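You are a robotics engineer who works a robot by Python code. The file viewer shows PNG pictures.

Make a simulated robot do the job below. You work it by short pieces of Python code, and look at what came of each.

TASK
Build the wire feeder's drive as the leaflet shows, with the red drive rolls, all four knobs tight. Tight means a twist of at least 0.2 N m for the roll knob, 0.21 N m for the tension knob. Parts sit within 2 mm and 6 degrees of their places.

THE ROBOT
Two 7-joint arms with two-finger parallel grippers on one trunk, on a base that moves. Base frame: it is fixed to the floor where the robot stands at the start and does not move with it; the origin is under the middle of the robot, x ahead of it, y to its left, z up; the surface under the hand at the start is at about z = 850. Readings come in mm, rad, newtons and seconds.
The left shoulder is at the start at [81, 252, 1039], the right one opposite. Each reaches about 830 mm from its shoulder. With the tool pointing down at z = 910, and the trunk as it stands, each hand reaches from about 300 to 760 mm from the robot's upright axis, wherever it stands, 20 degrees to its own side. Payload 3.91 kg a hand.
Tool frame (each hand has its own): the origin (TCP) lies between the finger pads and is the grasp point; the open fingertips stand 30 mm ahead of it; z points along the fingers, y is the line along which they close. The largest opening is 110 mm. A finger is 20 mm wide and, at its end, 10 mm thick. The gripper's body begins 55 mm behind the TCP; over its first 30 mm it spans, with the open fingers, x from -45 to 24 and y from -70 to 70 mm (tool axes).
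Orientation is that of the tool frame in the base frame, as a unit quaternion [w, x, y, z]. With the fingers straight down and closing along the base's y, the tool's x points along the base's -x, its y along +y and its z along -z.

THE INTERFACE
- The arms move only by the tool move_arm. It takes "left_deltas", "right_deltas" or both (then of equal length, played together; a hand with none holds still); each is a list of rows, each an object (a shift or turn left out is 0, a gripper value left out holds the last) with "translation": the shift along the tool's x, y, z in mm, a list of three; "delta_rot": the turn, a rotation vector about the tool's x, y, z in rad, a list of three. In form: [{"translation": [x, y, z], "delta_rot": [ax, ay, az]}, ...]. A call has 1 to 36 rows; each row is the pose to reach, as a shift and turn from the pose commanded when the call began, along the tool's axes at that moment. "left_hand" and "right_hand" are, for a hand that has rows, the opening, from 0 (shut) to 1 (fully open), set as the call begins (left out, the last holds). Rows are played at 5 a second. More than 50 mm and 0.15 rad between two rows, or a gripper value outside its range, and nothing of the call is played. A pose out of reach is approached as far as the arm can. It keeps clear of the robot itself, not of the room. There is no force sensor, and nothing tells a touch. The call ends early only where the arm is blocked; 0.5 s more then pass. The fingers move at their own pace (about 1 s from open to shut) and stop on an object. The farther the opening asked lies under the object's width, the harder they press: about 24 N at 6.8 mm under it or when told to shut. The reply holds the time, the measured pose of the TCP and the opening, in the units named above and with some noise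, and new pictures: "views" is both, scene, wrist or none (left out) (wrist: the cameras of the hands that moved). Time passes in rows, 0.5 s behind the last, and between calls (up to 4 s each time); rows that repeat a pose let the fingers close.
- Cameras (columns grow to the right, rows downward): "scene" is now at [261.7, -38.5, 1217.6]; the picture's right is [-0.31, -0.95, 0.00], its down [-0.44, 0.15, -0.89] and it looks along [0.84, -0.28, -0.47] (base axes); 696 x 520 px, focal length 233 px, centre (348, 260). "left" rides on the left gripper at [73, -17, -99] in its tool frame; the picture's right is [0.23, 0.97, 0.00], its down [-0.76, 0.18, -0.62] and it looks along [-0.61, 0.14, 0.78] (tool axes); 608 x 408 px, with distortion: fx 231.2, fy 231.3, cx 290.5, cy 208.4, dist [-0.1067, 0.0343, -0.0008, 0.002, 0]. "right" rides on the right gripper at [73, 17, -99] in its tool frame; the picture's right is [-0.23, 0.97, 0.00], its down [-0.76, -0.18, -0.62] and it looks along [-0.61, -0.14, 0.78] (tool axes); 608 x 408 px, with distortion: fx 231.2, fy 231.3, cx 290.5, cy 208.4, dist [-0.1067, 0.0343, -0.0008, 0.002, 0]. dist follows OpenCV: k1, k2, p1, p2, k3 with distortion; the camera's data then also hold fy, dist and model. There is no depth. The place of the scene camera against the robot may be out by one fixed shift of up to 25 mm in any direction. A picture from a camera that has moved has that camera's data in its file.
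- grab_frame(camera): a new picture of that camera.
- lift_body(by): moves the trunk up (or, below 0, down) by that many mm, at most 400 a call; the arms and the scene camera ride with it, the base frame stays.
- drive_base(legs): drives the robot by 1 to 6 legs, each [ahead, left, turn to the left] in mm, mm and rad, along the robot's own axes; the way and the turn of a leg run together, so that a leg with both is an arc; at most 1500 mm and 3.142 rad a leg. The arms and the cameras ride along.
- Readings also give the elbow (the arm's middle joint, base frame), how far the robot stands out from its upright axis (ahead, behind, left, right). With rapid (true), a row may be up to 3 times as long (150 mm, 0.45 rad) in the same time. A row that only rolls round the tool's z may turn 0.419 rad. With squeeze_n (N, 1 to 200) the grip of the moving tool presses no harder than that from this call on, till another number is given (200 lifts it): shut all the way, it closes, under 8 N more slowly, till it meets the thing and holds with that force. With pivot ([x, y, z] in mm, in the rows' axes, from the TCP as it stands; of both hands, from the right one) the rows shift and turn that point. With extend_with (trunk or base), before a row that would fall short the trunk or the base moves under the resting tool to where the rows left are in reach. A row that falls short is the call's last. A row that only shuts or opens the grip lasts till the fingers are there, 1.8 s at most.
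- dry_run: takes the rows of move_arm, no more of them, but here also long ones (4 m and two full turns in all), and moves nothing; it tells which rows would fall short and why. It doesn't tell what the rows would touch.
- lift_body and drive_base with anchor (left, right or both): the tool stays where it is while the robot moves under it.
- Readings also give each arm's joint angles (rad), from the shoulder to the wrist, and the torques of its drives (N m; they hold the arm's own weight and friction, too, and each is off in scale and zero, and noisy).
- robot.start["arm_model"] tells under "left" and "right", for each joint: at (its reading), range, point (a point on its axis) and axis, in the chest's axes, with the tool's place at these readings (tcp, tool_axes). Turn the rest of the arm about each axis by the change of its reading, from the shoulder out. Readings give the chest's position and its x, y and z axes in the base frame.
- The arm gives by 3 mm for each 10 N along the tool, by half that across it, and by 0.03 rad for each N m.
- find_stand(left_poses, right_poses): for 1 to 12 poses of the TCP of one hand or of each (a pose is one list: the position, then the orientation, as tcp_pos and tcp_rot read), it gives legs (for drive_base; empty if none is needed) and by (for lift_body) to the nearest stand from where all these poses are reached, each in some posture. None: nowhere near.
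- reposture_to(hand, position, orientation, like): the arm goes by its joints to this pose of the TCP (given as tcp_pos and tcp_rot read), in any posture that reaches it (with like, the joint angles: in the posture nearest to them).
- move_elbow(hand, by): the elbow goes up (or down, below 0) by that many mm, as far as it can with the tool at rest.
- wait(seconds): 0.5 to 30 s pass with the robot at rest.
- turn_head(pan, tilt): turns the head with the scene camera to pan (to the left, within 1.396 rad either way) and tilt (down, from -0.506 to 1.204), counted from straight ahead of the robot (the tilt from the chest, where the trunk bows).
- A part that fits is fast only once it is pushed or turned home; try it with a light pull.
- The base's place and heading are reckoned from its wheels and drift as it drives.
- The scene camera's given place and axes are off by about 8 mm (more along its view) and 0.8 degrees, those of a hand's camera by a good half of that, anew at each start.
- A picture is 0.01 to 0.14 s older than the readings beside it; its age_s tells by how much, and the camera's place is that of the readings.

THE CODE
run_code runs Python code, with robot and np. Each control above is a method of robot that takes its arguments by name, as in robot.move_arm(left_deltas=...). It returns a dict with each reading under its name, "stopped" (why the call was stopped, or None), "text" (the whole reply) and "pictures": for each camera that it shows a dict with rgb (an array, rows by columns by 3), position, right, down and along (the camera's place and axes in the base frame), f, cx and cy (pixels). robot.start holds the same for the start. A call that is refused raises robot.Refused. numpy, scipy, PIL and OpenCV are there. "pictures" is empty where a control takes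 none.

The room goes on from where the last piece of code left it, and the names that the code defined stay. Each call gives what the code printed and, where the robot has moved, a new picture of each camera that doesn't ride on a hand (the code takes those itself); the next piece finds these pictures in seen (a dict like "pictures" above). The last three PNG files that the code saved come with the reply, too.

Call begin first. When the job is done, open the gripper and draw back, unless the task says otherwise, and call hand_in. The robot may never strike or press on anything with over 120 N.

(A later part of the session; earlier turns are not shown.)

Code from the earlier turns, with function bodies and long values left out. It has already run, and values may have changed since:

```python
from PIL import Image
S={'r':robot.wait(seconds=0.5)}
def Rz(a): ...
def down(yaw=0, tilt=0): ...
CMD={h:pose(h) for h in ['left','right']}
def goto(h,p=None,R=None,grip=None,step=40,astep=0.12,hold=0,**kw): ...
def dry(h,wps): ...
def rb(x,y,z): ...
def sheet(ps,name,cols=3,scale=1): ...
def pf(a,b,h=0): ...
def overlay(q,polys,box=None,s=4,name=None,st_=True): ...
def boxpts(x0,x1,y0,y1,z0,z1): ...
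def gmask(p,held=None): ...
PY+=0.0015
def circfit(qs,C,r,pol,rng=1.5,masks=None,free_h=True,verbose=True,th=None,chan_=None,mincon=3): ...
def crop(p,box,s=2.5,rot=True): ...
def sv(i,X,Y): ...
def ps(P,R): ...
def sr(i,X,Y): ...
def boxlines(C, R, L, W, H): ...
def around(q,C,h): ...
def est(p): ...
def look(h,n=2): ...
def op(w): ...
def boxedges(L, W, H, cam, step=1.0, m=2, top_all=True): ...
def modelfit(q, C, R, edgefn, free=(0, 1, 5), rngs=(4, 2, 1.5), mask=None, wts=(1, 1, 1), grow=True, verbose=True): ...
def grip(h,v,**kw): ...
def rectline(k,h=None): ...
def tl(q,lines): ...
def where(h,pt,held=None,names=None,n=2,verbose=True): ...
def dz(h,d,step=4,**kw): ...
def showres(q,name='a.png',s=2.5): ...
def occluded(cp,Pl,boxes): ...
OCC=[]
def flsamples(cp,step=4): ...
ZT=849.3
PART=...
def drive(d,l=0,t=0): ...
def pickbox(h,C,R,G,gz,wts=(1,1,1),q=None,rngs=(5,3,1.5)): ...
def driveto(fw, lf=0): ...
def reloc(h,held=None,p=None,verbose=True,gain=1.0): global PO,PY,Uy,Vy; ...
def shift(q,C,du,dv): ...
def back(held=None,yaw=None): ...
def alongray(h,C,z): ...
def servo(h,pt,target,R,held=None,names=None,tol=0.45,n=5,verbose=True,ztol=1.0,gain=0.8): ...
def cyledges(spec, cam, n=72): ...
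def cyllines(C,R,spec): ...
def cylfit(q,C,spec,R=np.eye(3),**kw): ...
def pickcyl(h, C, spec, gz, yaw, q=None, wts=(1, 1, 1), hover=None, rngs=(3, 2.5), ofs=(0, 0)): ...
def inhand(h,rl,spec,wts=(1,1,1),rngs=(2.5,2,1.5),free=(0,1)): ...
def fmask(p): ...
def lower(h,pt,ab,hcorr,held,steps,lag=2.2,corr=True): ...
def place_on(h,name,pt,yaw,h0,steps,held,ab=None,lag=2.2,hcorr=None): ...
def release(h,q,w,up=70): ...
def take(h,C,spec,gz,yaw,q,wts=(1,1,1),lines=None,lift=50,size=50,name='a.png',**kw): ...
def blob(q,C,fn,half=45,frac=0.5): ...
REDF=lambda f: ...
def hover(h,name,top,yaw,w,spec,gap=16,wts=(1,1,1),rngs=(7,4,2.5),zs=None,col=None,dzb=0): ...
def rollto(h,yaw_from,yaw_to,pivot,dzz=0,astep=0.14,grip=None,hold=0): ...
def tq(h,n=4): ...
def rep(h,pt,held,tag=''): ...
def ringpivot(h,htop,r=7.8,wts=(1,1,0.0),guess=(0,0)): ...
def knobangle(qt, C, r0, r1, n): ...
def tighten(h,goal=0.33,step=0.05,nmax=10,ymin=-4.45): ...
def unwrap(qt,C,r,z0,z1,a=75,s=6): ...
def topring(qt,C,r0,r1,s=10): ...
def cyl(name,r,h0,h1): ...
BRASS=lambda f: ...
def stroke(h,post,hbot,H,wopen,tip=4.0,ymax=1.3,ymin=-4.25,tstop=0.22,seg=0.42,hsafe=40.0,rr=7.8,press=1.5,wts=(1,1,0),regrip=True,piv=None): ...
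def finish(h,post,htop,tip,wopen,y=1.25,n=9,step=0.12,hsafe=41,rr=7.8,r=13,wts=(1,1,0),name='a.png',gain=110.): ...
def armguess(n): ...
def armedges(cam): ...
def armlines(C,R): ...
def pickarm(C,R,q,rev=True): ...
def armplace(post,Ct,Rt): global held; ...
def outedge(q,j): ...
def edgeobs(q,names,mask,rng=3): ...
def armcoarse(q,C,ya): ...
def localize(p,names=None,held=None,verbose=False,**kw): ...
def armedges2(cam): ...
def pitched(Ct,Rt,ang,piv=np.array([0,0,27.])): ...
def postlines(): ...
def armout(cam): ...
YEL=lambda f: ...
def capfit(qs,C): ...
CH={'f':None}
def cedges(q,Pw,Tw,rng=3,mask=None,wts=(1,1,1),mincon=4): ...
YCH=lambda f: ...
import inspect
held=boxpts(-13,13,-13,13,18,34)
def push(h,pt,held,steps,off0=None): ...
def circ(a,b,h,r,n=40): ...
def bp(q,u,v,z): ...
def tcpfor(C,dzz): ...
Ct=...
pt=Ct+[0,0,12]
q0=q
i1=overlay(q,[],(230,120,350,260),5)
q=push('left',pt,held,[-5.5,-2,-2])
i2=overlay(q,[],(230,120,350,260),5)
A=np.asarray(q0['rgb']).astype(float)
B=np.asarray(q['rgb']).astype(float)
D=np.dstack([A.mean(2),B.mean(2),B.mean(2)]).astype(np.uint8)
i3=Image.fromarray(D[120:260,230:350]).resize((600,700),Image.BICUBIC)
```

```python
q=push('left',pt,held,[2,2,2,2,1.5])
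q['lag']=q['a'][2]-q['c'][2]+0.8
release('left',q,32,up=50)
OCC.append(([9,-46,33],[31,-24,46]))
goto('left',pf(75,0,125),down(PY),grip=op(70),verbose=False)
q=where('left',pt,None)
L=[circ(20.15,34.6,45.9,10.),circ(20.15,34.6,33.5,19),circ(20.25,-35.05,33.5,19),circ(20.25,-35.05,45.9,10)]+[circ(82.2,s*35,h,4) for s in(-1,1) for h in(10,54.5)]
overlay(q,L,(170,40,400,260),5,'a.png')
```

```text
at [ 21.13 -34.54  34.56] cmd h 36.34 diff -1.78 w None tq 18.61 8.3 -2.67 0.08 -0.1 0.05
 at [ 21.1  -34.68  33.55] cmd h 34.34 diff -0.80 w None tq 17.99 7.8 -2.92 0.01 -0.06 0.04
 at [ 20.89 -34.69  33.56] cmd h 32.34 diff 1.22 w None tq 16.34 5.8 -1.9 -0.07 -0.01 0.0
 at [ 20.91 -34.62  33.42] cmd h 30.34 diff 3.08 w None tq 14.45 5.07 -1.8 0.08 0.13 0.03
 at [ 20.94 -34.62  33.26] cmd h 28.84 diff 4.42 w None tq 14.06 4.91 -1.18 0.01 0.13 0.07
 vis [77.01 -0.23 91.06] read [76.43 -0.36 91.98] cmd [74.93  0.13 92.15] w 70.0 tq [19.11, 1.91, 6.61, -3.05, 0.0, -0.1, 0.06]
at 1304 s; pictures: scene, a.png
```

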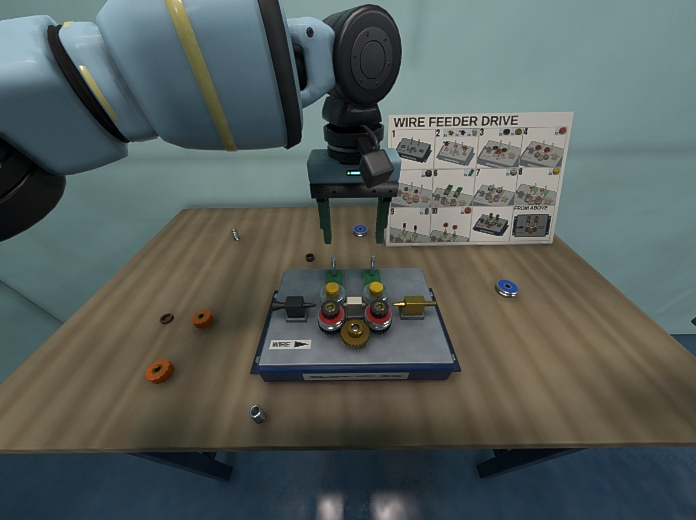

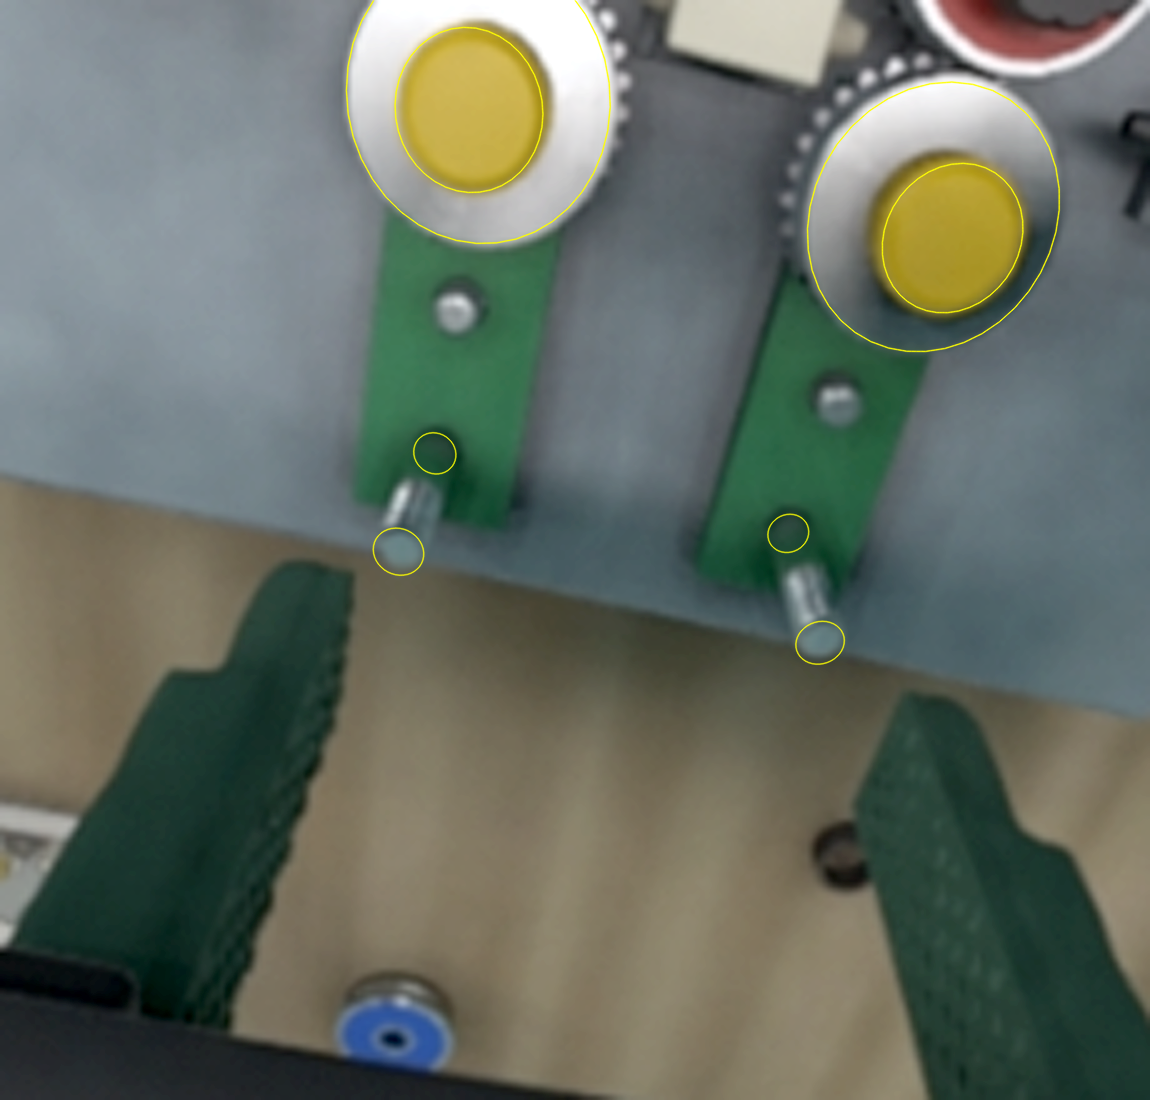

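```python
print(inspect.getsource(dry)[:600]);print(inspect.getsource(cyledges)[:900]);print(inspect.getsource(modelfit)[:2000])
Cs=pf(*PART['spring2']);Cs[2]=ZT+26
goto('left',[Cs[0]+10,Cs[1],1030],down(PY),grip=op(36))
goto('left',[Cs[0],Cs[1],Cs[2]+30+25],down(PY),step=25);print(S['r']['left_joint torques'])
q=look('left',3);SP=[(7,0,'all'),(7,-26,'near')]
overlay(q,cyllines(Cs,np.eye(3),SP),around(q,Cs,70),7,'a.png')
```

```text
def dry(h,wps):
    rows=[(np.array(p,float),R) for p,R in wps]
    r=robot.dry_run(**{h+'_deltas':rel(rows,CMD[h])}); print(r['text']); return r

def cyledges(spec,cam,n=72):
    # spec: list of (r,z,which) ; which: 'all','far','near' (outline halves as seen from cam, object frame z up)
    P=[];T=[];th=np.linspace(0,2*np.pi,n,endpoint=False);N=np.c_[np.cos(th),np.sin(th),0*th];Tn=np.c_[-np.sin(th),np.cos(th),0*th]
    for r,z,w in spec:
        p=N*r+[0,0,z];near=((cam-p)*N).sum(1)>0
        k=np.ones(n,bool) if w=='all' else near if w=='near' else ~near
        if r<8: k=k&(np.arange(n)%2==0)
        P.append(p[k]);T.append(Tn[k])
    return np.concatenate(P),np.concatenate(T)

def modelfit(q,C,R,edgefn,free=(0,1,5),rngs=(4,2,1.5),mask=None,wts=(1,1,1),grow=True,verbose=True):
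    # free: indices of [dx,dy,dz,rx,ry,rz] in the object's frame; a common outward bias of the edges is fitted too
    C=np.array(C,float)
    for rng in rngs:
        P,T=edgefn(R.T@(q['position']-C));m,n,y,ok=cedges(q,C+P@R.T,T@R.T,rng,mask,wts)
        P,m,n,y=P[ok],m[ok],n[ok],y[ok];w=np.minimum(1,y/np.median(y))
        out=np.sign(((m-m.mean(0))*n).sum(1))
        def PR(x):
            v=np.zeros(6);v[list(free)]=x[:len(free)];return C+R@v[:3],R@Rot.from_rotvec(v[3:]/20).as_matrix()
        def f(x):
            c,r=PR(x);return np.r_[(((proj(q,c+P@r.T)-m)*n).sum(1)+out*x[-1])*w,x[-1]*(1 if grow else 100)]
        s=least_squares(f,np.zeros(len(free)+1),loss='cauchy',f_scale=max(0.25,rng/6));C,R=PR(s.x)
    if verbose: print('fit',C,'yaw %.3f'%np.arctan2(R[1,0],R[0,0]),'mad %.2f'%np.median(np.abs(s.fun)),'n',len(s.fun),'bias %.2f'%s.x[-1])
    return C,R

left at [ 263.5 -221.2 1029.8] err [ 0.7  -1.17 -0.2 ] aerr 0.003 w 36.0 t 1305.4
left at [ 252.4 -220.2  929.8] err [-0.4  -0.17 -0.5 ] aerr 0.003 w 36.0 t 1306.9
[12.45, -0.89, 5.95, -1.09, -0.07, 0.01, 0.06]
at 1307 s; pictures: scene, a.png
```

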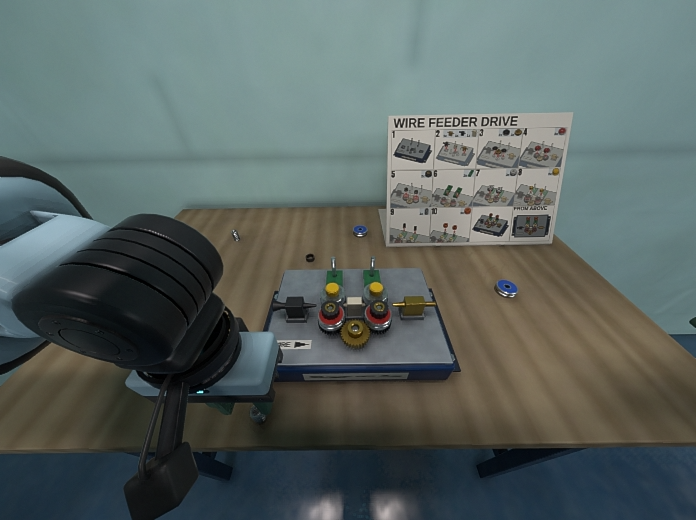

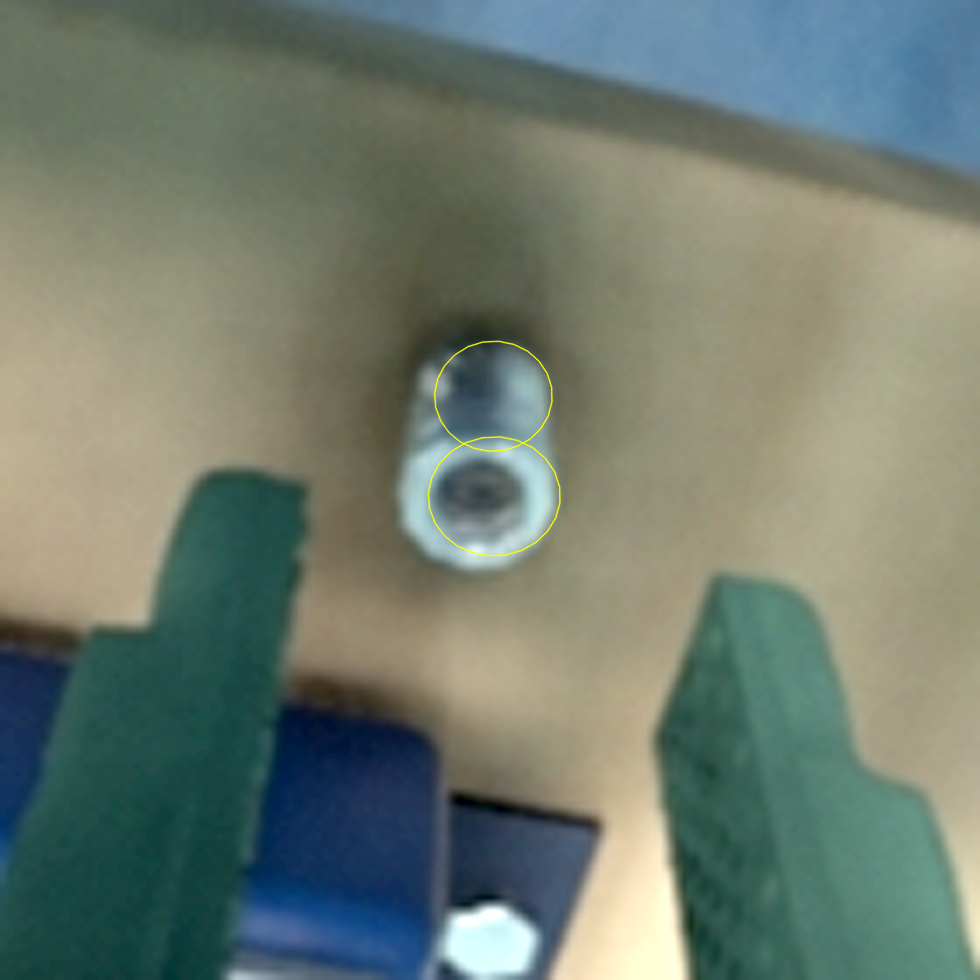

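```python
SP=[(8.2,0,'far'),(4.7,0,'all')]
qa=q;Ca=cylfit(qa,shift(qa,Cs,-2,0.3),SP,mask=gmask(qa),rngs=(2,1.5))
goto('left',[Ca[0],Ca[1],Cs[2]+30+25],down(PY-1.5))
qb=look('left',3);Cb=cylfit(qb,Ca,SP,mask=gmask(qb),rngs=(3,2,1.5))
def meet(qs,Cs_):
    A=np.zeros((3,3));b=np.zeros(3)
    for q_,c_ in zip(qs,Cs_):
        d=c_-q_['position'];d/=np.linalg.norm(d);M=np.eye(3)-np.outer(d,d);A+=M;b+=M@q_['position']
    return np.linalg.solve(A,b)
Cm=meet([qa,qb],[Ca,Cb]);print(Cm,Cm[2]-ZT)
SPL=[(8.2,0,'all'),(4.7,0,'all'),(8.2,ZT-Cm[2],'all')]
sheet([overlay(k,cyllines(Cm,np.eye(3),SPL),around(k,Cm,50),8) for k in (qa,qb)],'a.png',2)
```

```text
fit [ 253.16 -221.77  875.3 ] yaw 0.000 mad 0.16 n 75 bias 0.01
left at [ 253.8 -221.3  930.7] err [0.64 0.47 0.4 ] aerr 0.003 w 36.0 t 1310.3
fit [ 252.27 -221.41  875.3 ] yaw 0.000 mad 0.10 n 68 bias -0.01
[ 252.56 -221.53  875.7 ] 26.403405871409063
at 1311 s; pictures: scene, a.png
```

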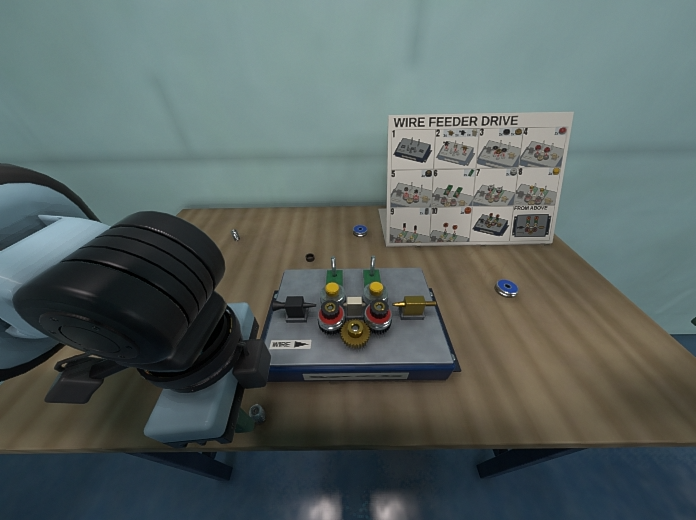

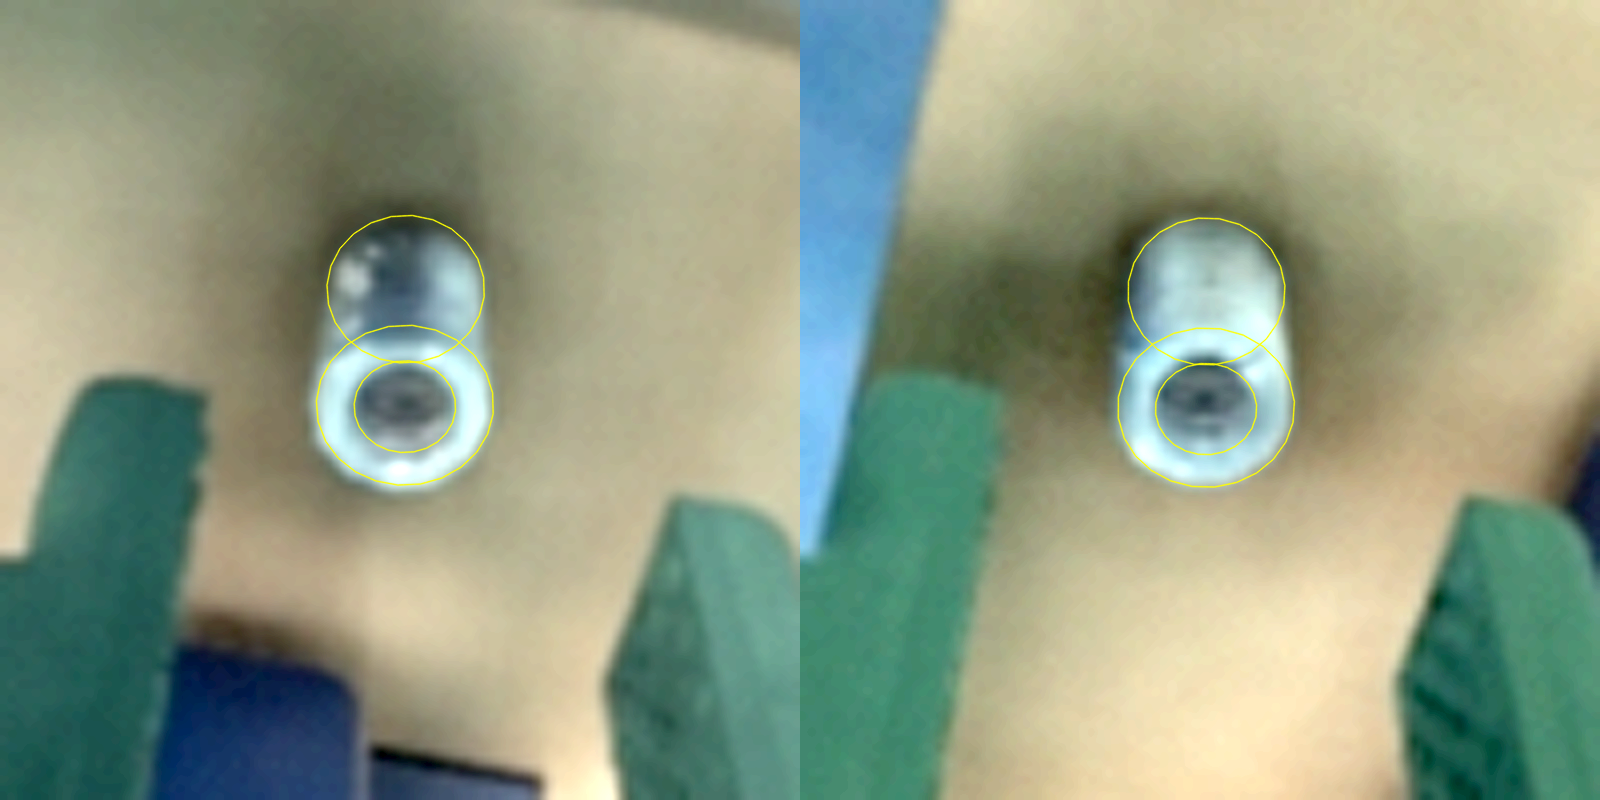

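```python
Cs=Cm.copy();Cs[2]=ZT+26.2
goto('left',[Cs[0],Cs[1],Cs[2]+30+14],down(PY),verbose=False)
q=look('left');SPL=[(8.2,0,'all'),(4.7,0,'all'),(8.2,-26,'all')]
Ct=take('left',Cs,SP,ZT+38,PY,q,lines=SPL,size=44);print(Ct)
```

```text
fit [ 253.04 -221.18  875.5 ] yaw 0.000 mad 0.23 n 74 bias 0.09
in tool [ 0.06  0.25 11.04] tip z over table 7.2
left at [ 252.8 -222.   886.3] err [ 0.35 -0.83 -0.79] aerr 0.003 w 14.6 t 1316.4
fit [-0.36  0.12 11.04] yaw 3.142 mad 0.10 n 28 bias 0.17
[-0.36  0.12 11.04]
at 1318 s; pictures: scene, a.png
```

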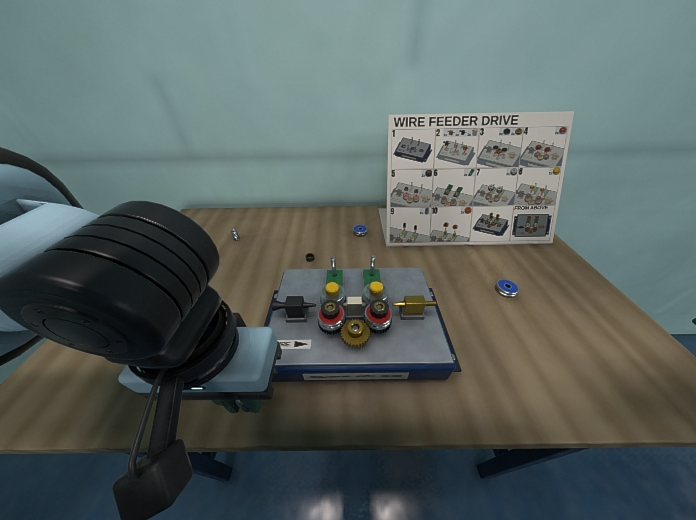

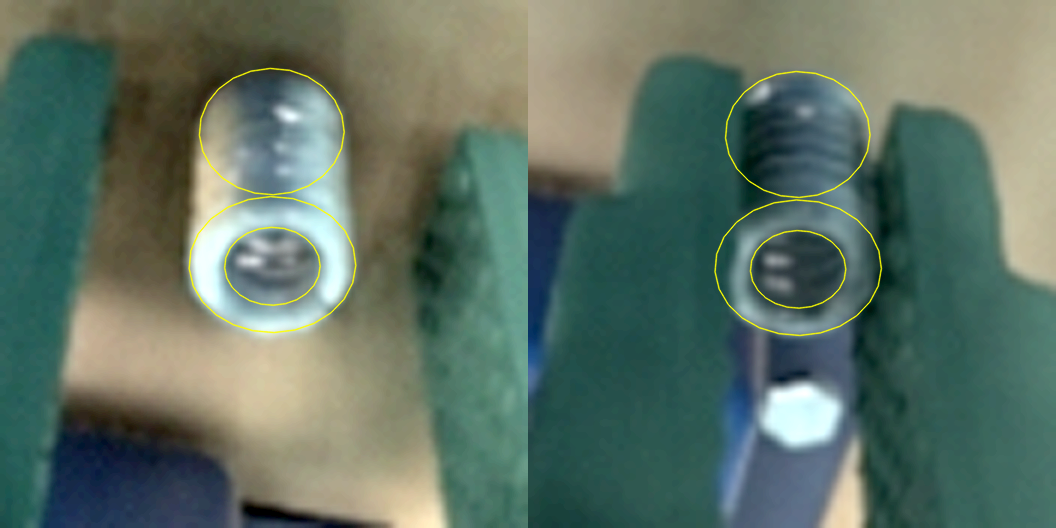

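```python
pt=Ct+[0,0,26.2];held=boxpts(-10,10,-10,10,9,39)
dz('left',100)
goto('left',pf(40,0,140),down(PY),verbose=False);reloc('left',held,gain=0.5)
q=place_on('left','stR',pt,PY,58.5,[1.5,1.5,1.5,1.5,2,3,3,3,3,3,2,2,2,2,3,3,3,3,2,2,1.5,1.5,1,1,1],held,hcorr=20,lag=2.0)
overlay(q,postlines(),(200,100,400,300),5,'a.png')
```

```text
reloc shift [1.79 0.3  0.95] rot [-0.04  0.54  0.07] n 160 / 174 mad 0.11
 servo e [-2.03 -0.88 -1.55] rot [-0.03 -0.1   0.14] n 76 / 90 vis-read [ 1.79  0.62 -0.1 ]
 servo e [-0.47  0.39 -0.23] rot [-0.07 -0.08  0.25] n 83 / 105 vis-read [ 1.76  0.99 -0.04]
 servo e [-0.53  0.35 -0.27] rot [-0.08 -0.07  0.24] n 83 / 107 vis-read [1.82 1.03 0.01]
 servo e [-0.46  0.38 -0.25] rot [-0.07 -0.07  0.26] n 84 / 112 vis-read [ 1.75  1.   -0.02]
 servo e [ 0.06 -0.74 -0.52] rot [-0.1  -0.05  0.1 ] n 81 / 109 vis-read [ 2.07  0.84 -0.49]
 servo e [ 0.65  0.25 -0.37] rot [-0.06 -0.09  0.17] n 68 / 95 vis-read [ 2.09 -0.33 -0.74]
 at [ 82.25 -35.06  57.35] lag -0.1 tq 19.32 6.92 -0.02 -0.09 0.03
 at [ 80.74 -35.35  55.88] lag -0.0 tq 19.03 6.42 -0.01 -0.11 0.04
 at [ 83.16 -35.14  54.41] lag 0.0 tq 19.81 6.46 -0.07 -0.08 0.08
 at [ 82.53 -35.22  52.71] lag -0.2 tq 19.68 6.77 -0.08 -0.14 0.06
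 at [ 82.33 -33.94  50.67] lag -0.2 tq 19.44 6.67 -0.05 -0.1 0.07
 at [ 82.43 -34.95  47.62] lag -0.3 tq 19.41 6.56 0.01 -0.08 0.11
 at [ 82.03 -34.6   44.35] lag -0.6 tq 19.24 7.02 -0.05 -0.05 0.07
 at [ 82.31 -35.4   41.44] lag -0.5 tq 19.23 6.88 0.13 -0.14 0.0
 at [ 82.07 -34.82  39.09] lag 0.2 tq 19.47 6.8 0.0 -0.09 0.05
 at [ 81.61 -35.4   35.98] lag 0.1 tq 19.27 6.86 -0.07 -0.06 0.05
 at [ 82.12 -34.02  33.9 ] lag -0.0 tq 18.77 6.37 -0.05 -0.19 0.07
 at [ 82.19 -34.82  31.77] lag -0.1 tq 19.69 6.85 0.14 -0.08 0.06
 at [ 81.63 -34.91  29.76] lag -0.1 tq 19.39 6.86 -0.01 -0.06 0.06
 at [ 83.09 -35.02  27.91] lag -0.0 tq 19.87 7.04 0.0 -0.09 0.06
 at [ 81.79 -34.87  24.98] lag 0.1 tq 19.27 6.69 0.03 -0.14 0.03
 at [ 81.97 -34.84  21.16] lag -0.7 tq 19.43 6.83 0.03 -0.04 0.03
 at [ 81.95 -34.84  19.25] lag 0.3 tq 19.65 6.96 -0.04 -0.04 0.05
 at [ 82.43 -35.32  16.06] lag 0.1 tq 19.09 7.34 0.28 0.18 0.02
 at [ 82.41 -35.22  13.9 ] lag -0.0 tq 19.44 6.77 0.04 0.0 0.08
 at [ 82.32 -35.32  11.9 ] lag -0.0 tq 19.26 6.68 -0.02 -0.05 0.03
 at [ 82.54 -35.42  10.03] lag -0.4 tq 18.85 6.94 0.03 -0.09 0.06
 at [ 82.35 -35.4   10.05] lag 1.1 tq 16.82 5.56 0.05 -0.11 0.11
 at [ 82.42 -35.43   9.98] lag 2.1 tq 17.19 5.38 0.02 -0.04 0.03
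at 1356 s; pictures: scene, a.png
```

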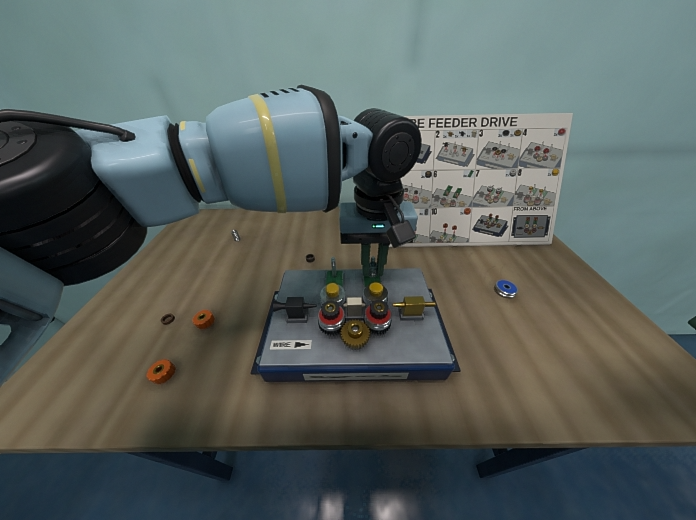

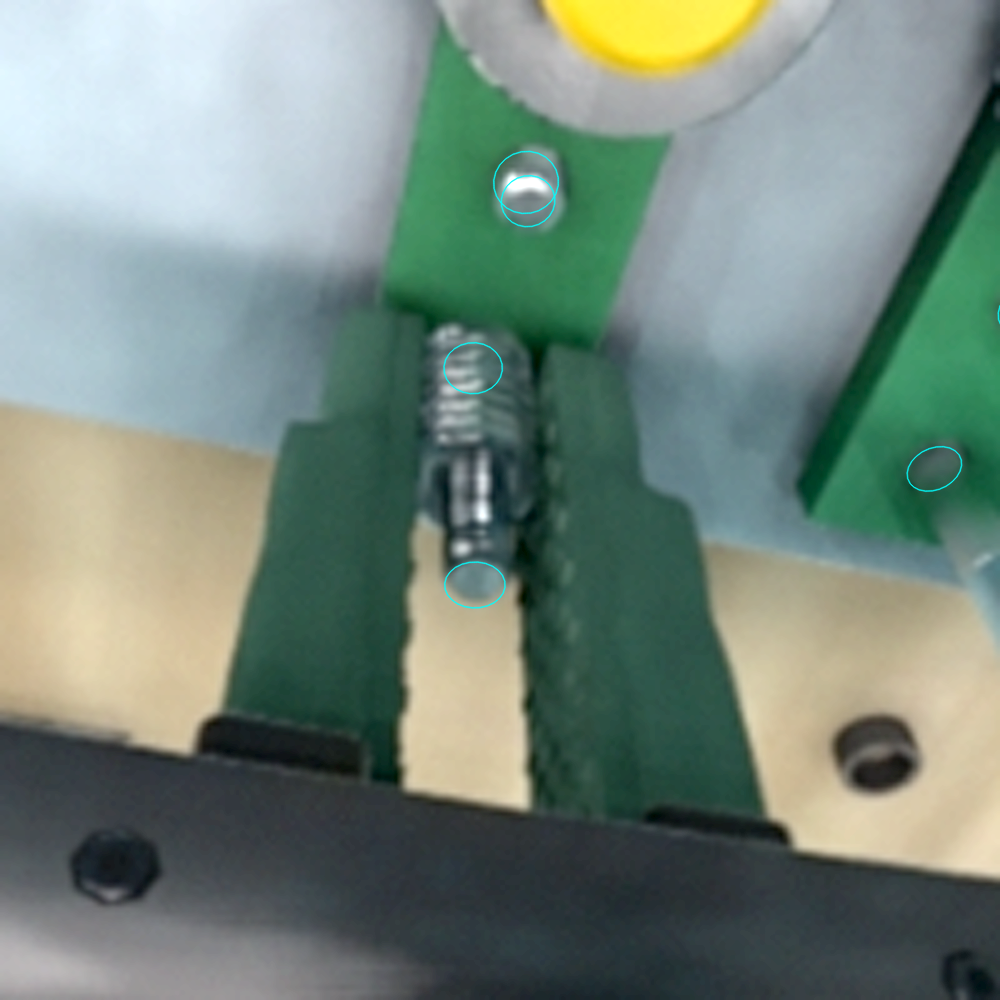

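```python
release('left',q,30,up=80)
OCC.append(([73,-44,10],[91,-26,37]))
goto('left',rb(470,230,1040),down(PY),verbose=False)
driveto(160)
PART['spring1']=(282,310)
Cs=pf(*PART['spring1']);Cs[2]=ZT+26.2
goto('left',[Cs[0],Cs[1],1000],down(PY),grip=op(36),verbose=False)
goto('left',[Cs[0],Cs[1],Cs[2]+30+20],down(PY),step=25);print(S['r']['left_joint torques'])
q=look('left',3)
overlay(q,cyllines(Cs,np.eye(3),SPL),around(q,Cs,70),7,'a.png')
```

```text
base [54.3, -327.4, -0.16] None []
left at [ 684.1 -108.9  925.1] err [-1.51 -1.18 -0.4 ] aerr 0.003 w 35.6 t 1366.8
[17.75, -1.09, 7.48, -0.86, 0.04, -0.12, 0.1]
at 1367 s; pictures: scene, a.png
```

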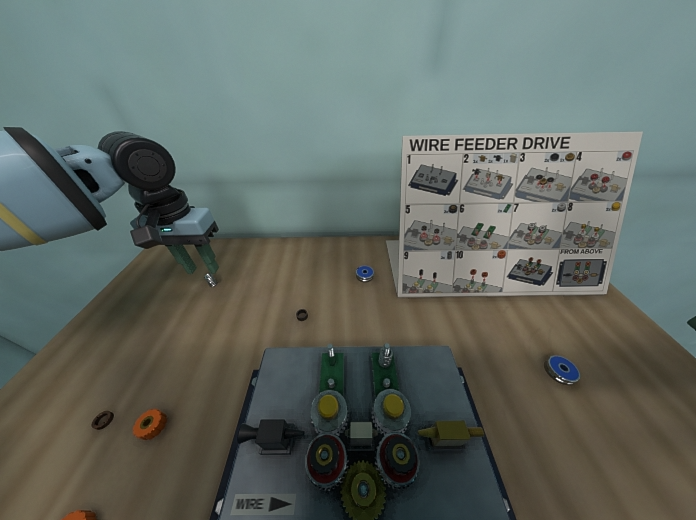

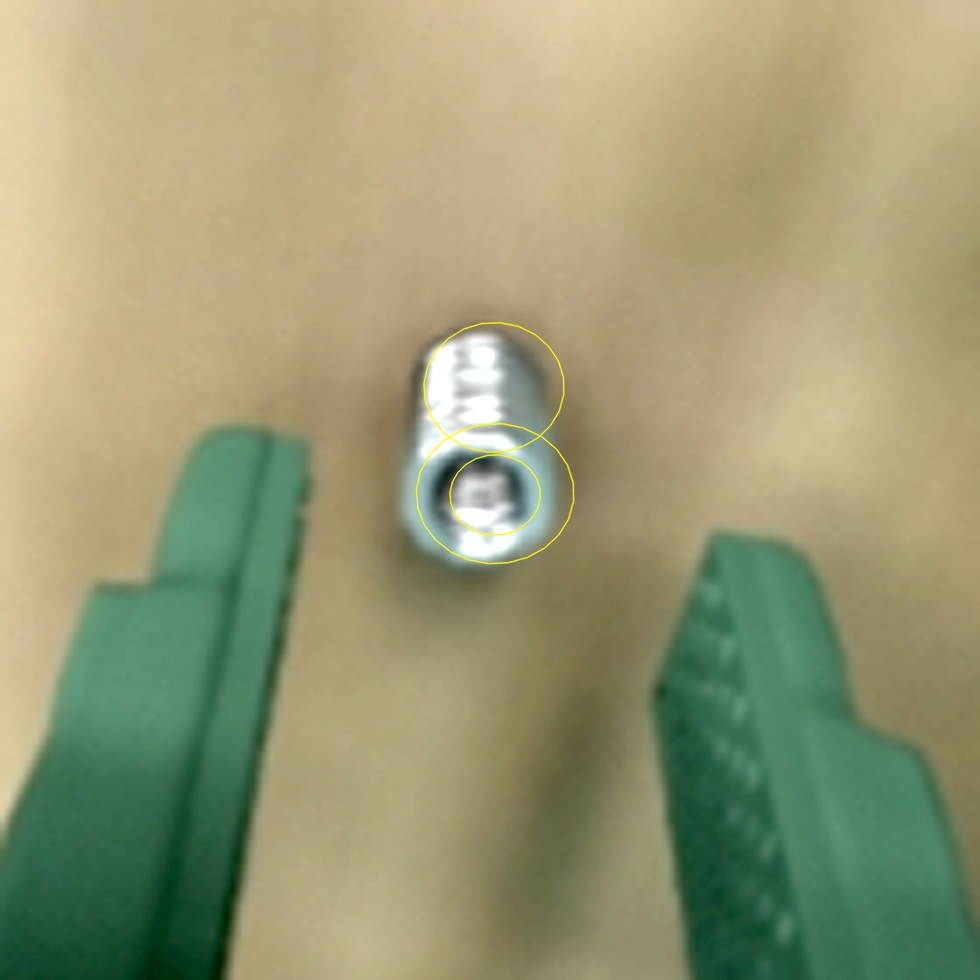

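```python
SP2=[(8.2,0,'far'),(8.2,-26,'near')]
Cs=cylfit(q,shift(q,Cs,-2.3,0.5),SP2,mask=gmask(q),rngs=(2,1.5))
Ct=take('left',Cs,SP2,ZT+38,PY,q,lines=SPL,size=44);print(Ct)
```

```text
fit [ 686.64 -109.41  875.5 ] yaw 0.000 mad 0.12 n 55 bias -0.67
fit [ 687.65 -109.69  875.5 ] yaw 0.000 mad 0.11 n 60 bias -1.08
in tool [-1.16  0.16 11.07] tip z over table 7.3
fit [ 687.11 -108.73  875.5 ] yaw 0.000 mad 0.16 n 62 bias -1.01
in tool [-0.04  0.15 12.  ] tip z over table 8.2
left at [ 686.8 -108.9  887.3] err [-2.52 -0.32 -0.28] aerr 0.003 w 14.7 t 1370.8
fit [ 0.37  0.93 12.  ] yaw 3.142 mad 0.11 n 19 bias -0.99
[ 0.37  0.93 12.  ]
at 1372 s; pictures: scene, a.png
```

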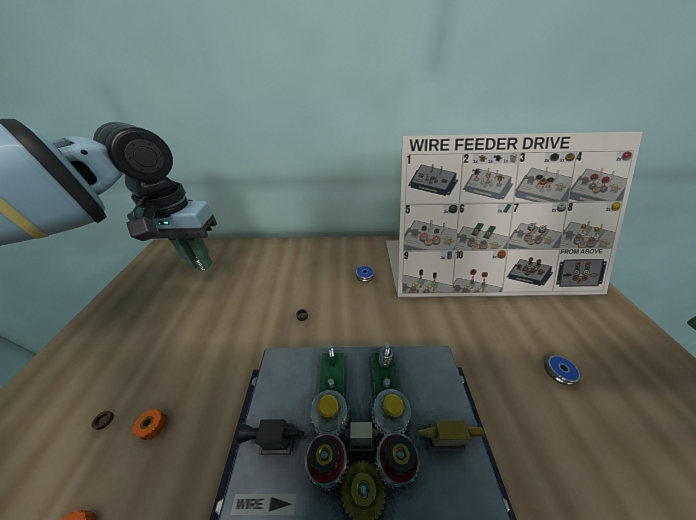

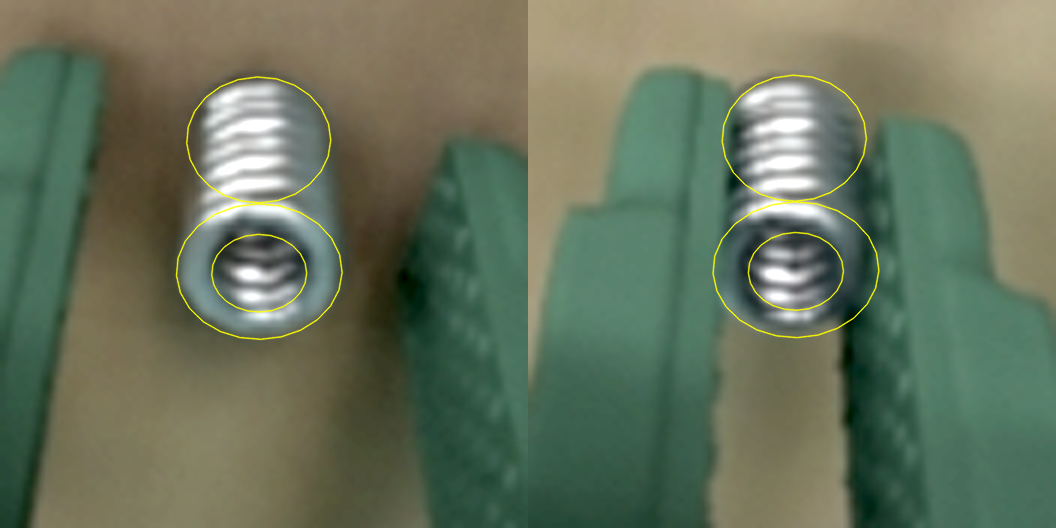

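```python
Ct=np.array([0.2,0.12,12.]);pt=Ct+[0,0,26.2];held=boxpts(-10,10,-10,10,9,40)
dz('left',90);back(held)
goto('left',pf(-20,0,125),down(PY-1.2),verbose=False);q=reloc('left',held,gain=0.5)
goto('left',pf(40,35,135),down(PY),verbose=False)
q=place_on('left','stL',pt,PY,58.5,[1.5,1.5,1.5,1.5,2,3,3,3,3,3,2,2,2,2,3,3,3,3,2,2,1.5,1.5,1,1,1],held,hcorr=20,lag=2.0)
overlay(q,postlines(),(200,100,400,300),5,'a.png')
```

```text
base [-105.8, -304.1, -0.171] None []
reloc shift [-2.79 -0.38 -0.33] rot [ 0.07 -0.11 -0.18] n 221 / 234 mad 0.09
reloc shift [ 0.15 -1.23 -0.08] rot [ 0.17  0.2  -0.05] n 167 / 169 mad 0.09
 servo e [ 0.02  0.92 -3.42] rot [-0.13 -0.05  0.27] n 48 / 74 vis-read [ 0.19 -0.74  0.61]
 servo e [-0.12 -0.59  0.11] rot [-0.12 -0.08  0.29] n 50 / 75 vis-read [-1.06  0.42  0.54]
 servo e [-0.06  0.27  0.16] rot [-0.06 -0.09  0.28] n 51 / 74 vis-read [-0.84 -0.79 -0.16]
 at [81.94 34.86 56.72] lag -0.1 tq 19.26 7.35 -0.04 -0.09 0.07
 at [81.87 34.7  55.62] lag 0.3 tq 18.76 7.0 0.01 -0.05 0.08
 at [82.   34.53 54.16] lag 0.3 tq 18.82 7.16 0.0 -0.06 0.04
 at [82.3  34.56 53.72] lag 1.4 tq 18.17 6.24 0.14 -0.18 0.02
 at [82.61 35.76 50.37] lag 0.0 tq 19.01 7.52 0.23 -0.19 0.1
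 at [82.6  35.81 47.27] lag -0.1 tq 19.37 7.48 0.03 -0.05 0.07
 at [82.57 35.65 44.77] lag 0.4 tq 18.44 6.88 0.56 -0.3 0.12
 at [82.68 34.63 41.74] lag 0.4 tq 18.54 7.11 0.6 -0.3 0.06
 at [82.54 34.69 38.64] lag 0.3 tq 17.95 7.38 0.64 -0.37 0.07
 at [82.69 34.79 35.58] lag 0.2 tq 18.32 7.39 0.67 -0.34 0.07
 at [82.71 35.15 34.2 ] lag 0.9 tq 18.53 6.39 0.56 -0.55 0.06
 at [82.76 35.23 34.13] lag 2.8 tq 16.53 6.12 1.04 -0.59 0.07
at 1407 s; pictures: scene, a.png
```

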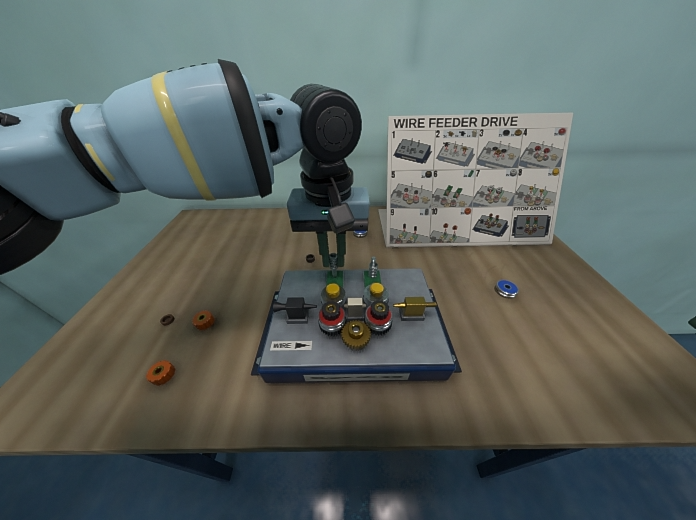

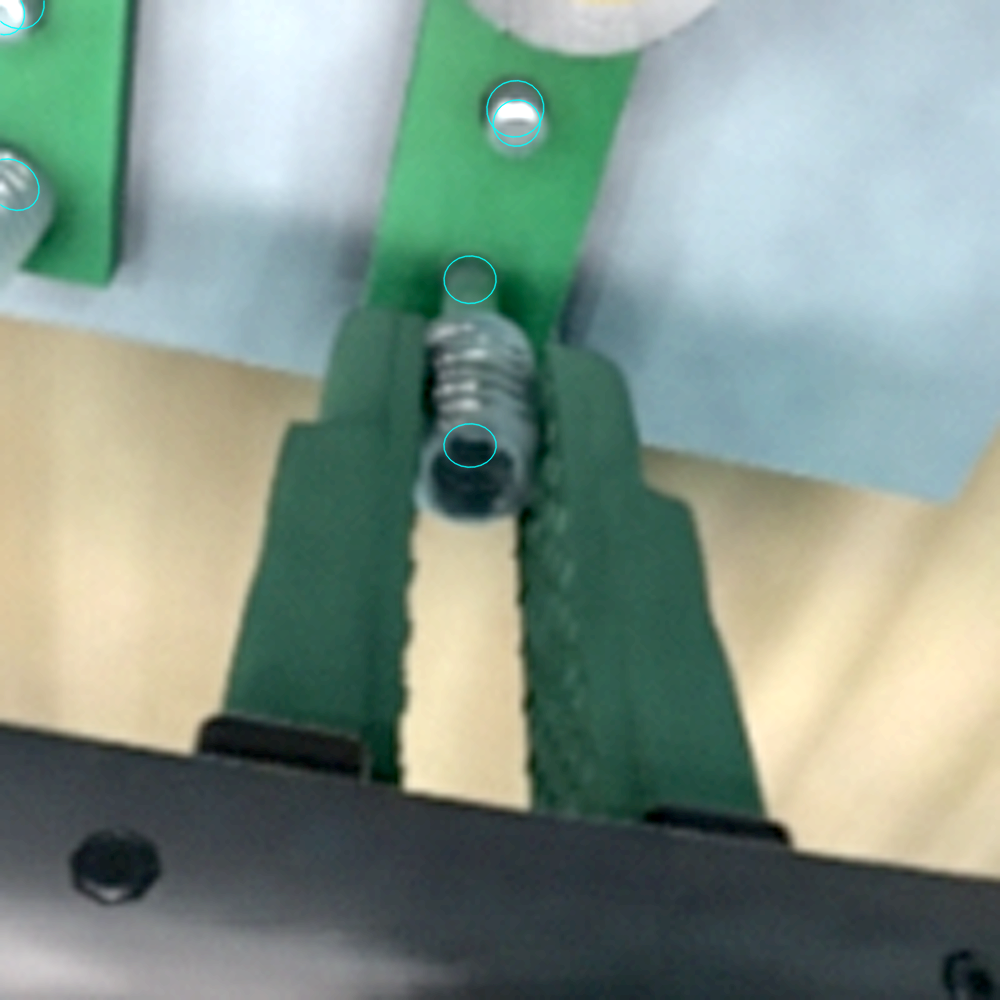

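```python
dz('left',4,step=4);print(S['r']['left_joint torques'])
goto('left',CMD['left'][0]+Rz(PY)@np.array([1.6,0,0]),verbose=False);q=where('left',pt,held)
q=lower('left',pt,(82.2,35),99,held,[1.5,1.5,1.5,2,3,3,3,3,2,2,1.5,1.5,1,1,1,1],lag=2.0)
overlay(q,postlines(),(200,100,400,300),5,'a.png')
```

```text
[19.9, -0.46, 8.41, -1.13, 1.06, -0.77, 0.0]
 vis [82.67 35.16 35.35] read [82.67 36.02 34.21] cmd [82.18 35.28 35.17] w 14.7 tq [19.27, 1.1, 7.48, -1.94, 0.05, -0.11, 0.08]
 at [82.71 35.33 34.13] lag 0.1 tq 17.6 6.68 0.46 -0.35 0.04
 at [82.73 35.23 34.22] lag 1.7 tq 17.38 6.25 0.15 -0.06 0.09
 at [82.73 35.23 34.24] lag 3.2 tq 16.93 5.97 0.07 -0.06 0.08
at 1412 s; pictures: scene, a.png
```

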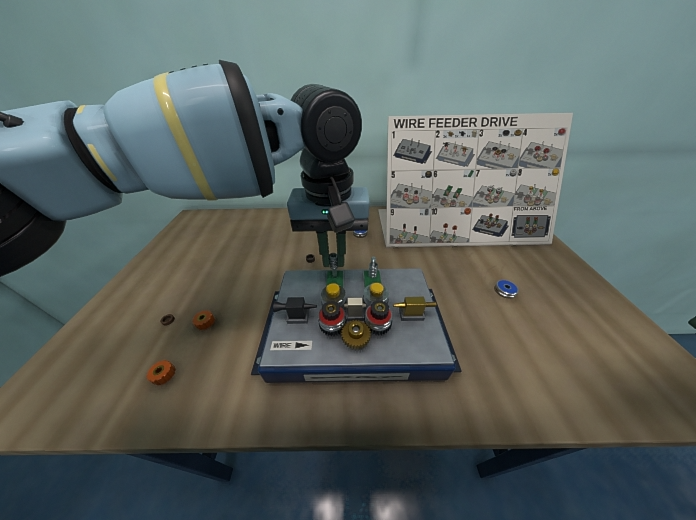

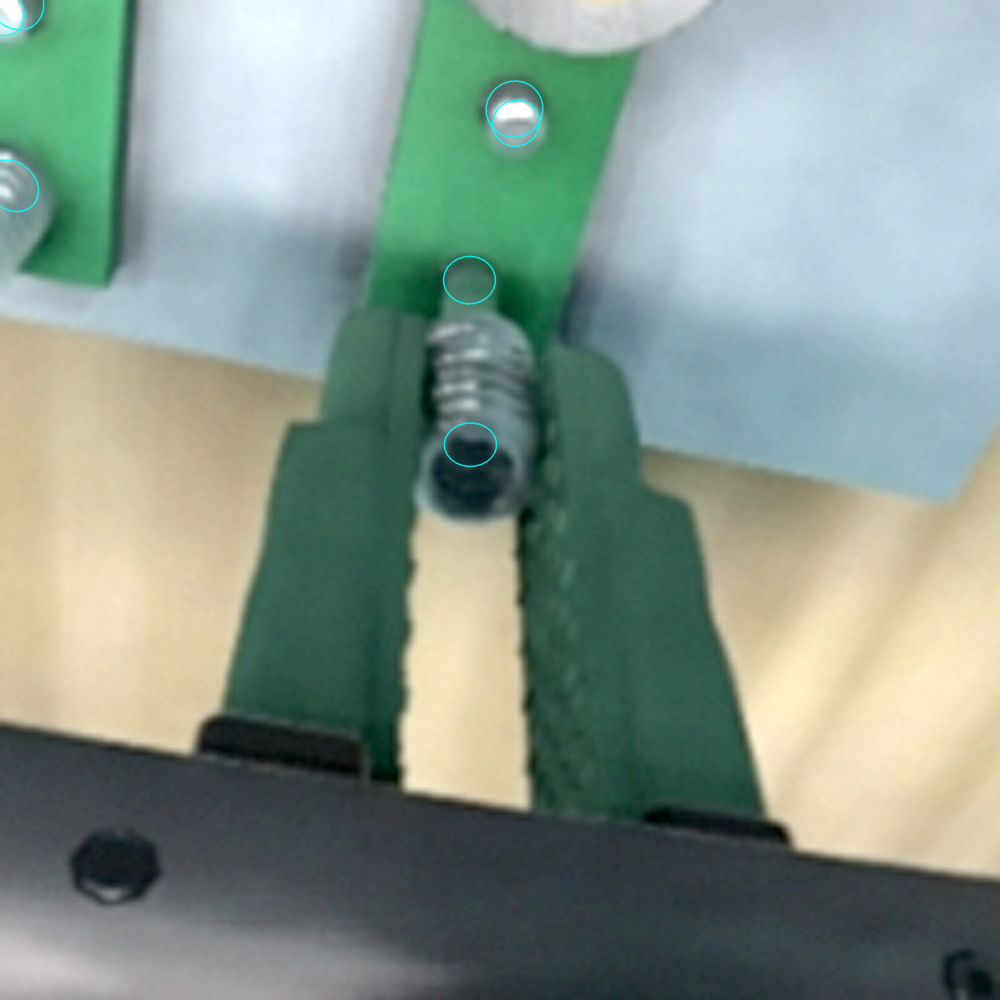

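```python
goto('left',CMD['left'][0]+[0,0,5.5],step=4,verbose=False);q=where('left',pt,held)
goto('left',CMD['left'][0]+Rz(PY)@np.array([1.0,0,0]),verbose=False);q=where('left',pt,held)
q=lower('left',pt,(82.2,35),99,held,[1.5,1.5,1.5,2,3,3,3,3,2,2,1.5,1.5,1,1,1,1],lag=2.0)
overlay(q,postlines(),(200,100,400,300),5,'a.png')
```

```text
vis [82.78 35.83 36.2 ] read [82.94 36.18 35.47] cmd [82.18 35.28 36.17] w 14.7 tq [19.31, 0.05, 7.59, -1.14, 0.61, -0.32, 0.0]
 vis [82.83 34.8  37.16] read [82.96 34.82 36.32] cmd [83.18 35.28 36.17] w 14.7 tq [19.47, 0.61, 7.27, -1.89, 0.11, -0.03, 0.14]
 at [82.79 34.79 36.21] lag 0.5 tq 18.82 7.37 0.06 -0.06 0.07
 at [83.76 35.61 34.17] lag 0.0 tq 18.99 7.44 0.0 -0.07 0.09
 at [82.52 35.8  32.73] lag 0.1 tq 19.54 7.46 -0.05 -0.09 0.09
 at [82.85 35.64 30.54] lag -0.1 tq 19.23 7.12 0.01 -0.03 0.09
 at [83.26 35.4  27.41] lag -0.3 tq 19.41 7.36 0.01 -0.05 0.06
 at [83.09 34.33 24.38] lag -0.3 tq 19.56 7.74 0.04 -0.04 0.03
 at [83.2  35.54 21.26] lag -0.4 tq 18.92 7.26 -0.09 -0.1 0.09
 at [83.14 34.7  18.14] lag -0.5 tq 19.25 7.63 0.02 -0.08 0.08
 at [83.44 34.7  16.03] lag -0.6 tq 18.89 7.34 -0.02 -0.1 0.03
 at [83.39 35.79 14.32] lag -0.3 tq 19.45 7.55 0.0 -0.1 0.07
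 at [82.83 34.91 12.24] lag -0.9 tq 18.87 7.36 0.2 -0.13 0.08
 at [82.81 34.94 11.05] lag -0.6 tq 19.22 7.37 0.02 -0.07 0.05
 at [82.77 35.02 10.23] lag -0.4 tq 19.02 6.66 -0.03 -0.08 0.04
 at [82.75 35.06 10.22] lag 0.6 tq 17.46 6.81 0.02 -0.13 0.05
 at [82.74 35.05 10.21] lag 1.5 tq 16.83 6.07 0.0 -0.05 0.07
 at [82.76 35.06 10.26] lag 2.6 tq 16.04 5.55 0.06 0.09 0.03
at 1431 s; pictures: scene, a.png
```

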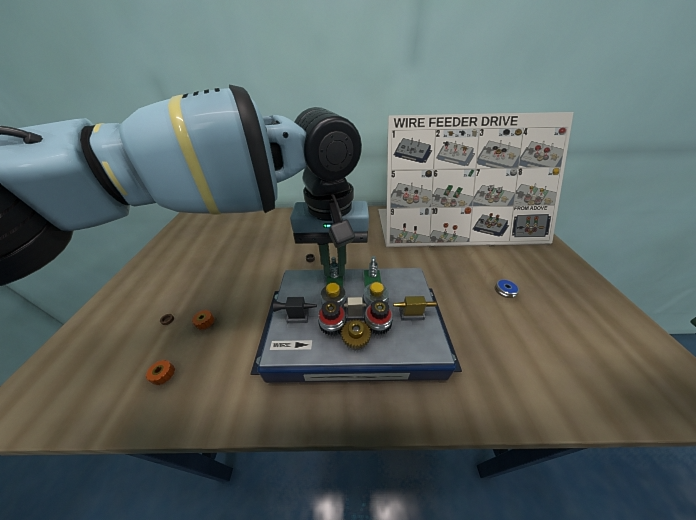

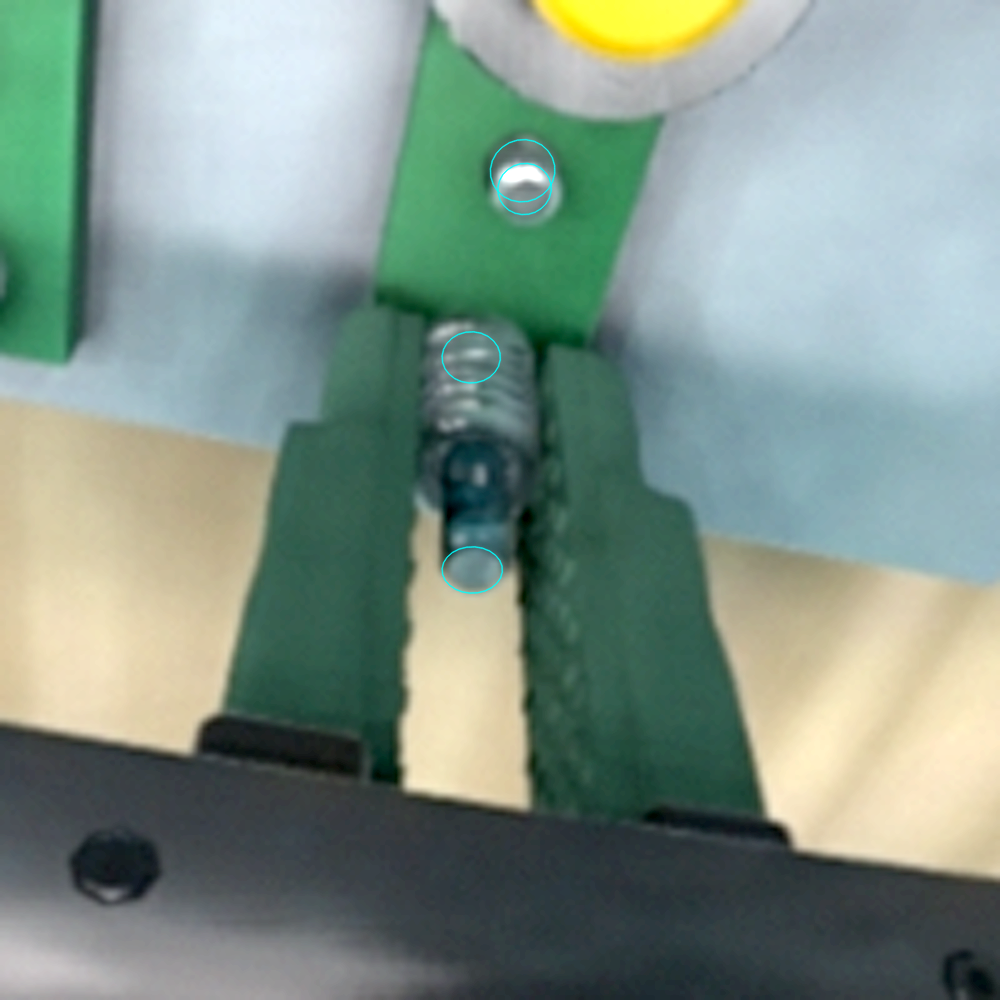

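```python
release('left',q,30,up=80)
OCC.append(([73,26,10],[91,44,37]))
Co=pf(*PART['knobO1']);Co[2]=ZT+20
goto('left',[Co[0],Co[1],1030],down(PY),grip=op(56),verbose=False)
goto('left',[Co[0],Co[1],Co[2]+30+28],down(PY),step=25);print(S['r']['left_joint torques'])
qa=look('left',3)
goto('left',None,down(PY-1.5));qb=look('left',3)
OL=[(16,0,'all'),(7,0,'all'),(16,-20,'all')]
sheet([overlay(k,cyllines(Co,np.eye(3),OL),around(k,Co,50),9) for k in (qa,qb)],'a.png',2)
```

```text
left at [ 426.2 -102.3  926.4] err [-0.15 -0.6  -0.9 ] aerr 0.003 w 55.6 t 1437.1
[14.67, -2.05, 7.57, -0.89, 0.0, 0.02, 0.0]
left at [ 426.1 -101.3  926.4] err [-0.25  0.4  -0.9 ] aerr 0.003 w 55.6 t 1440.5
at 1441 s; pictures: scene, a.png
```

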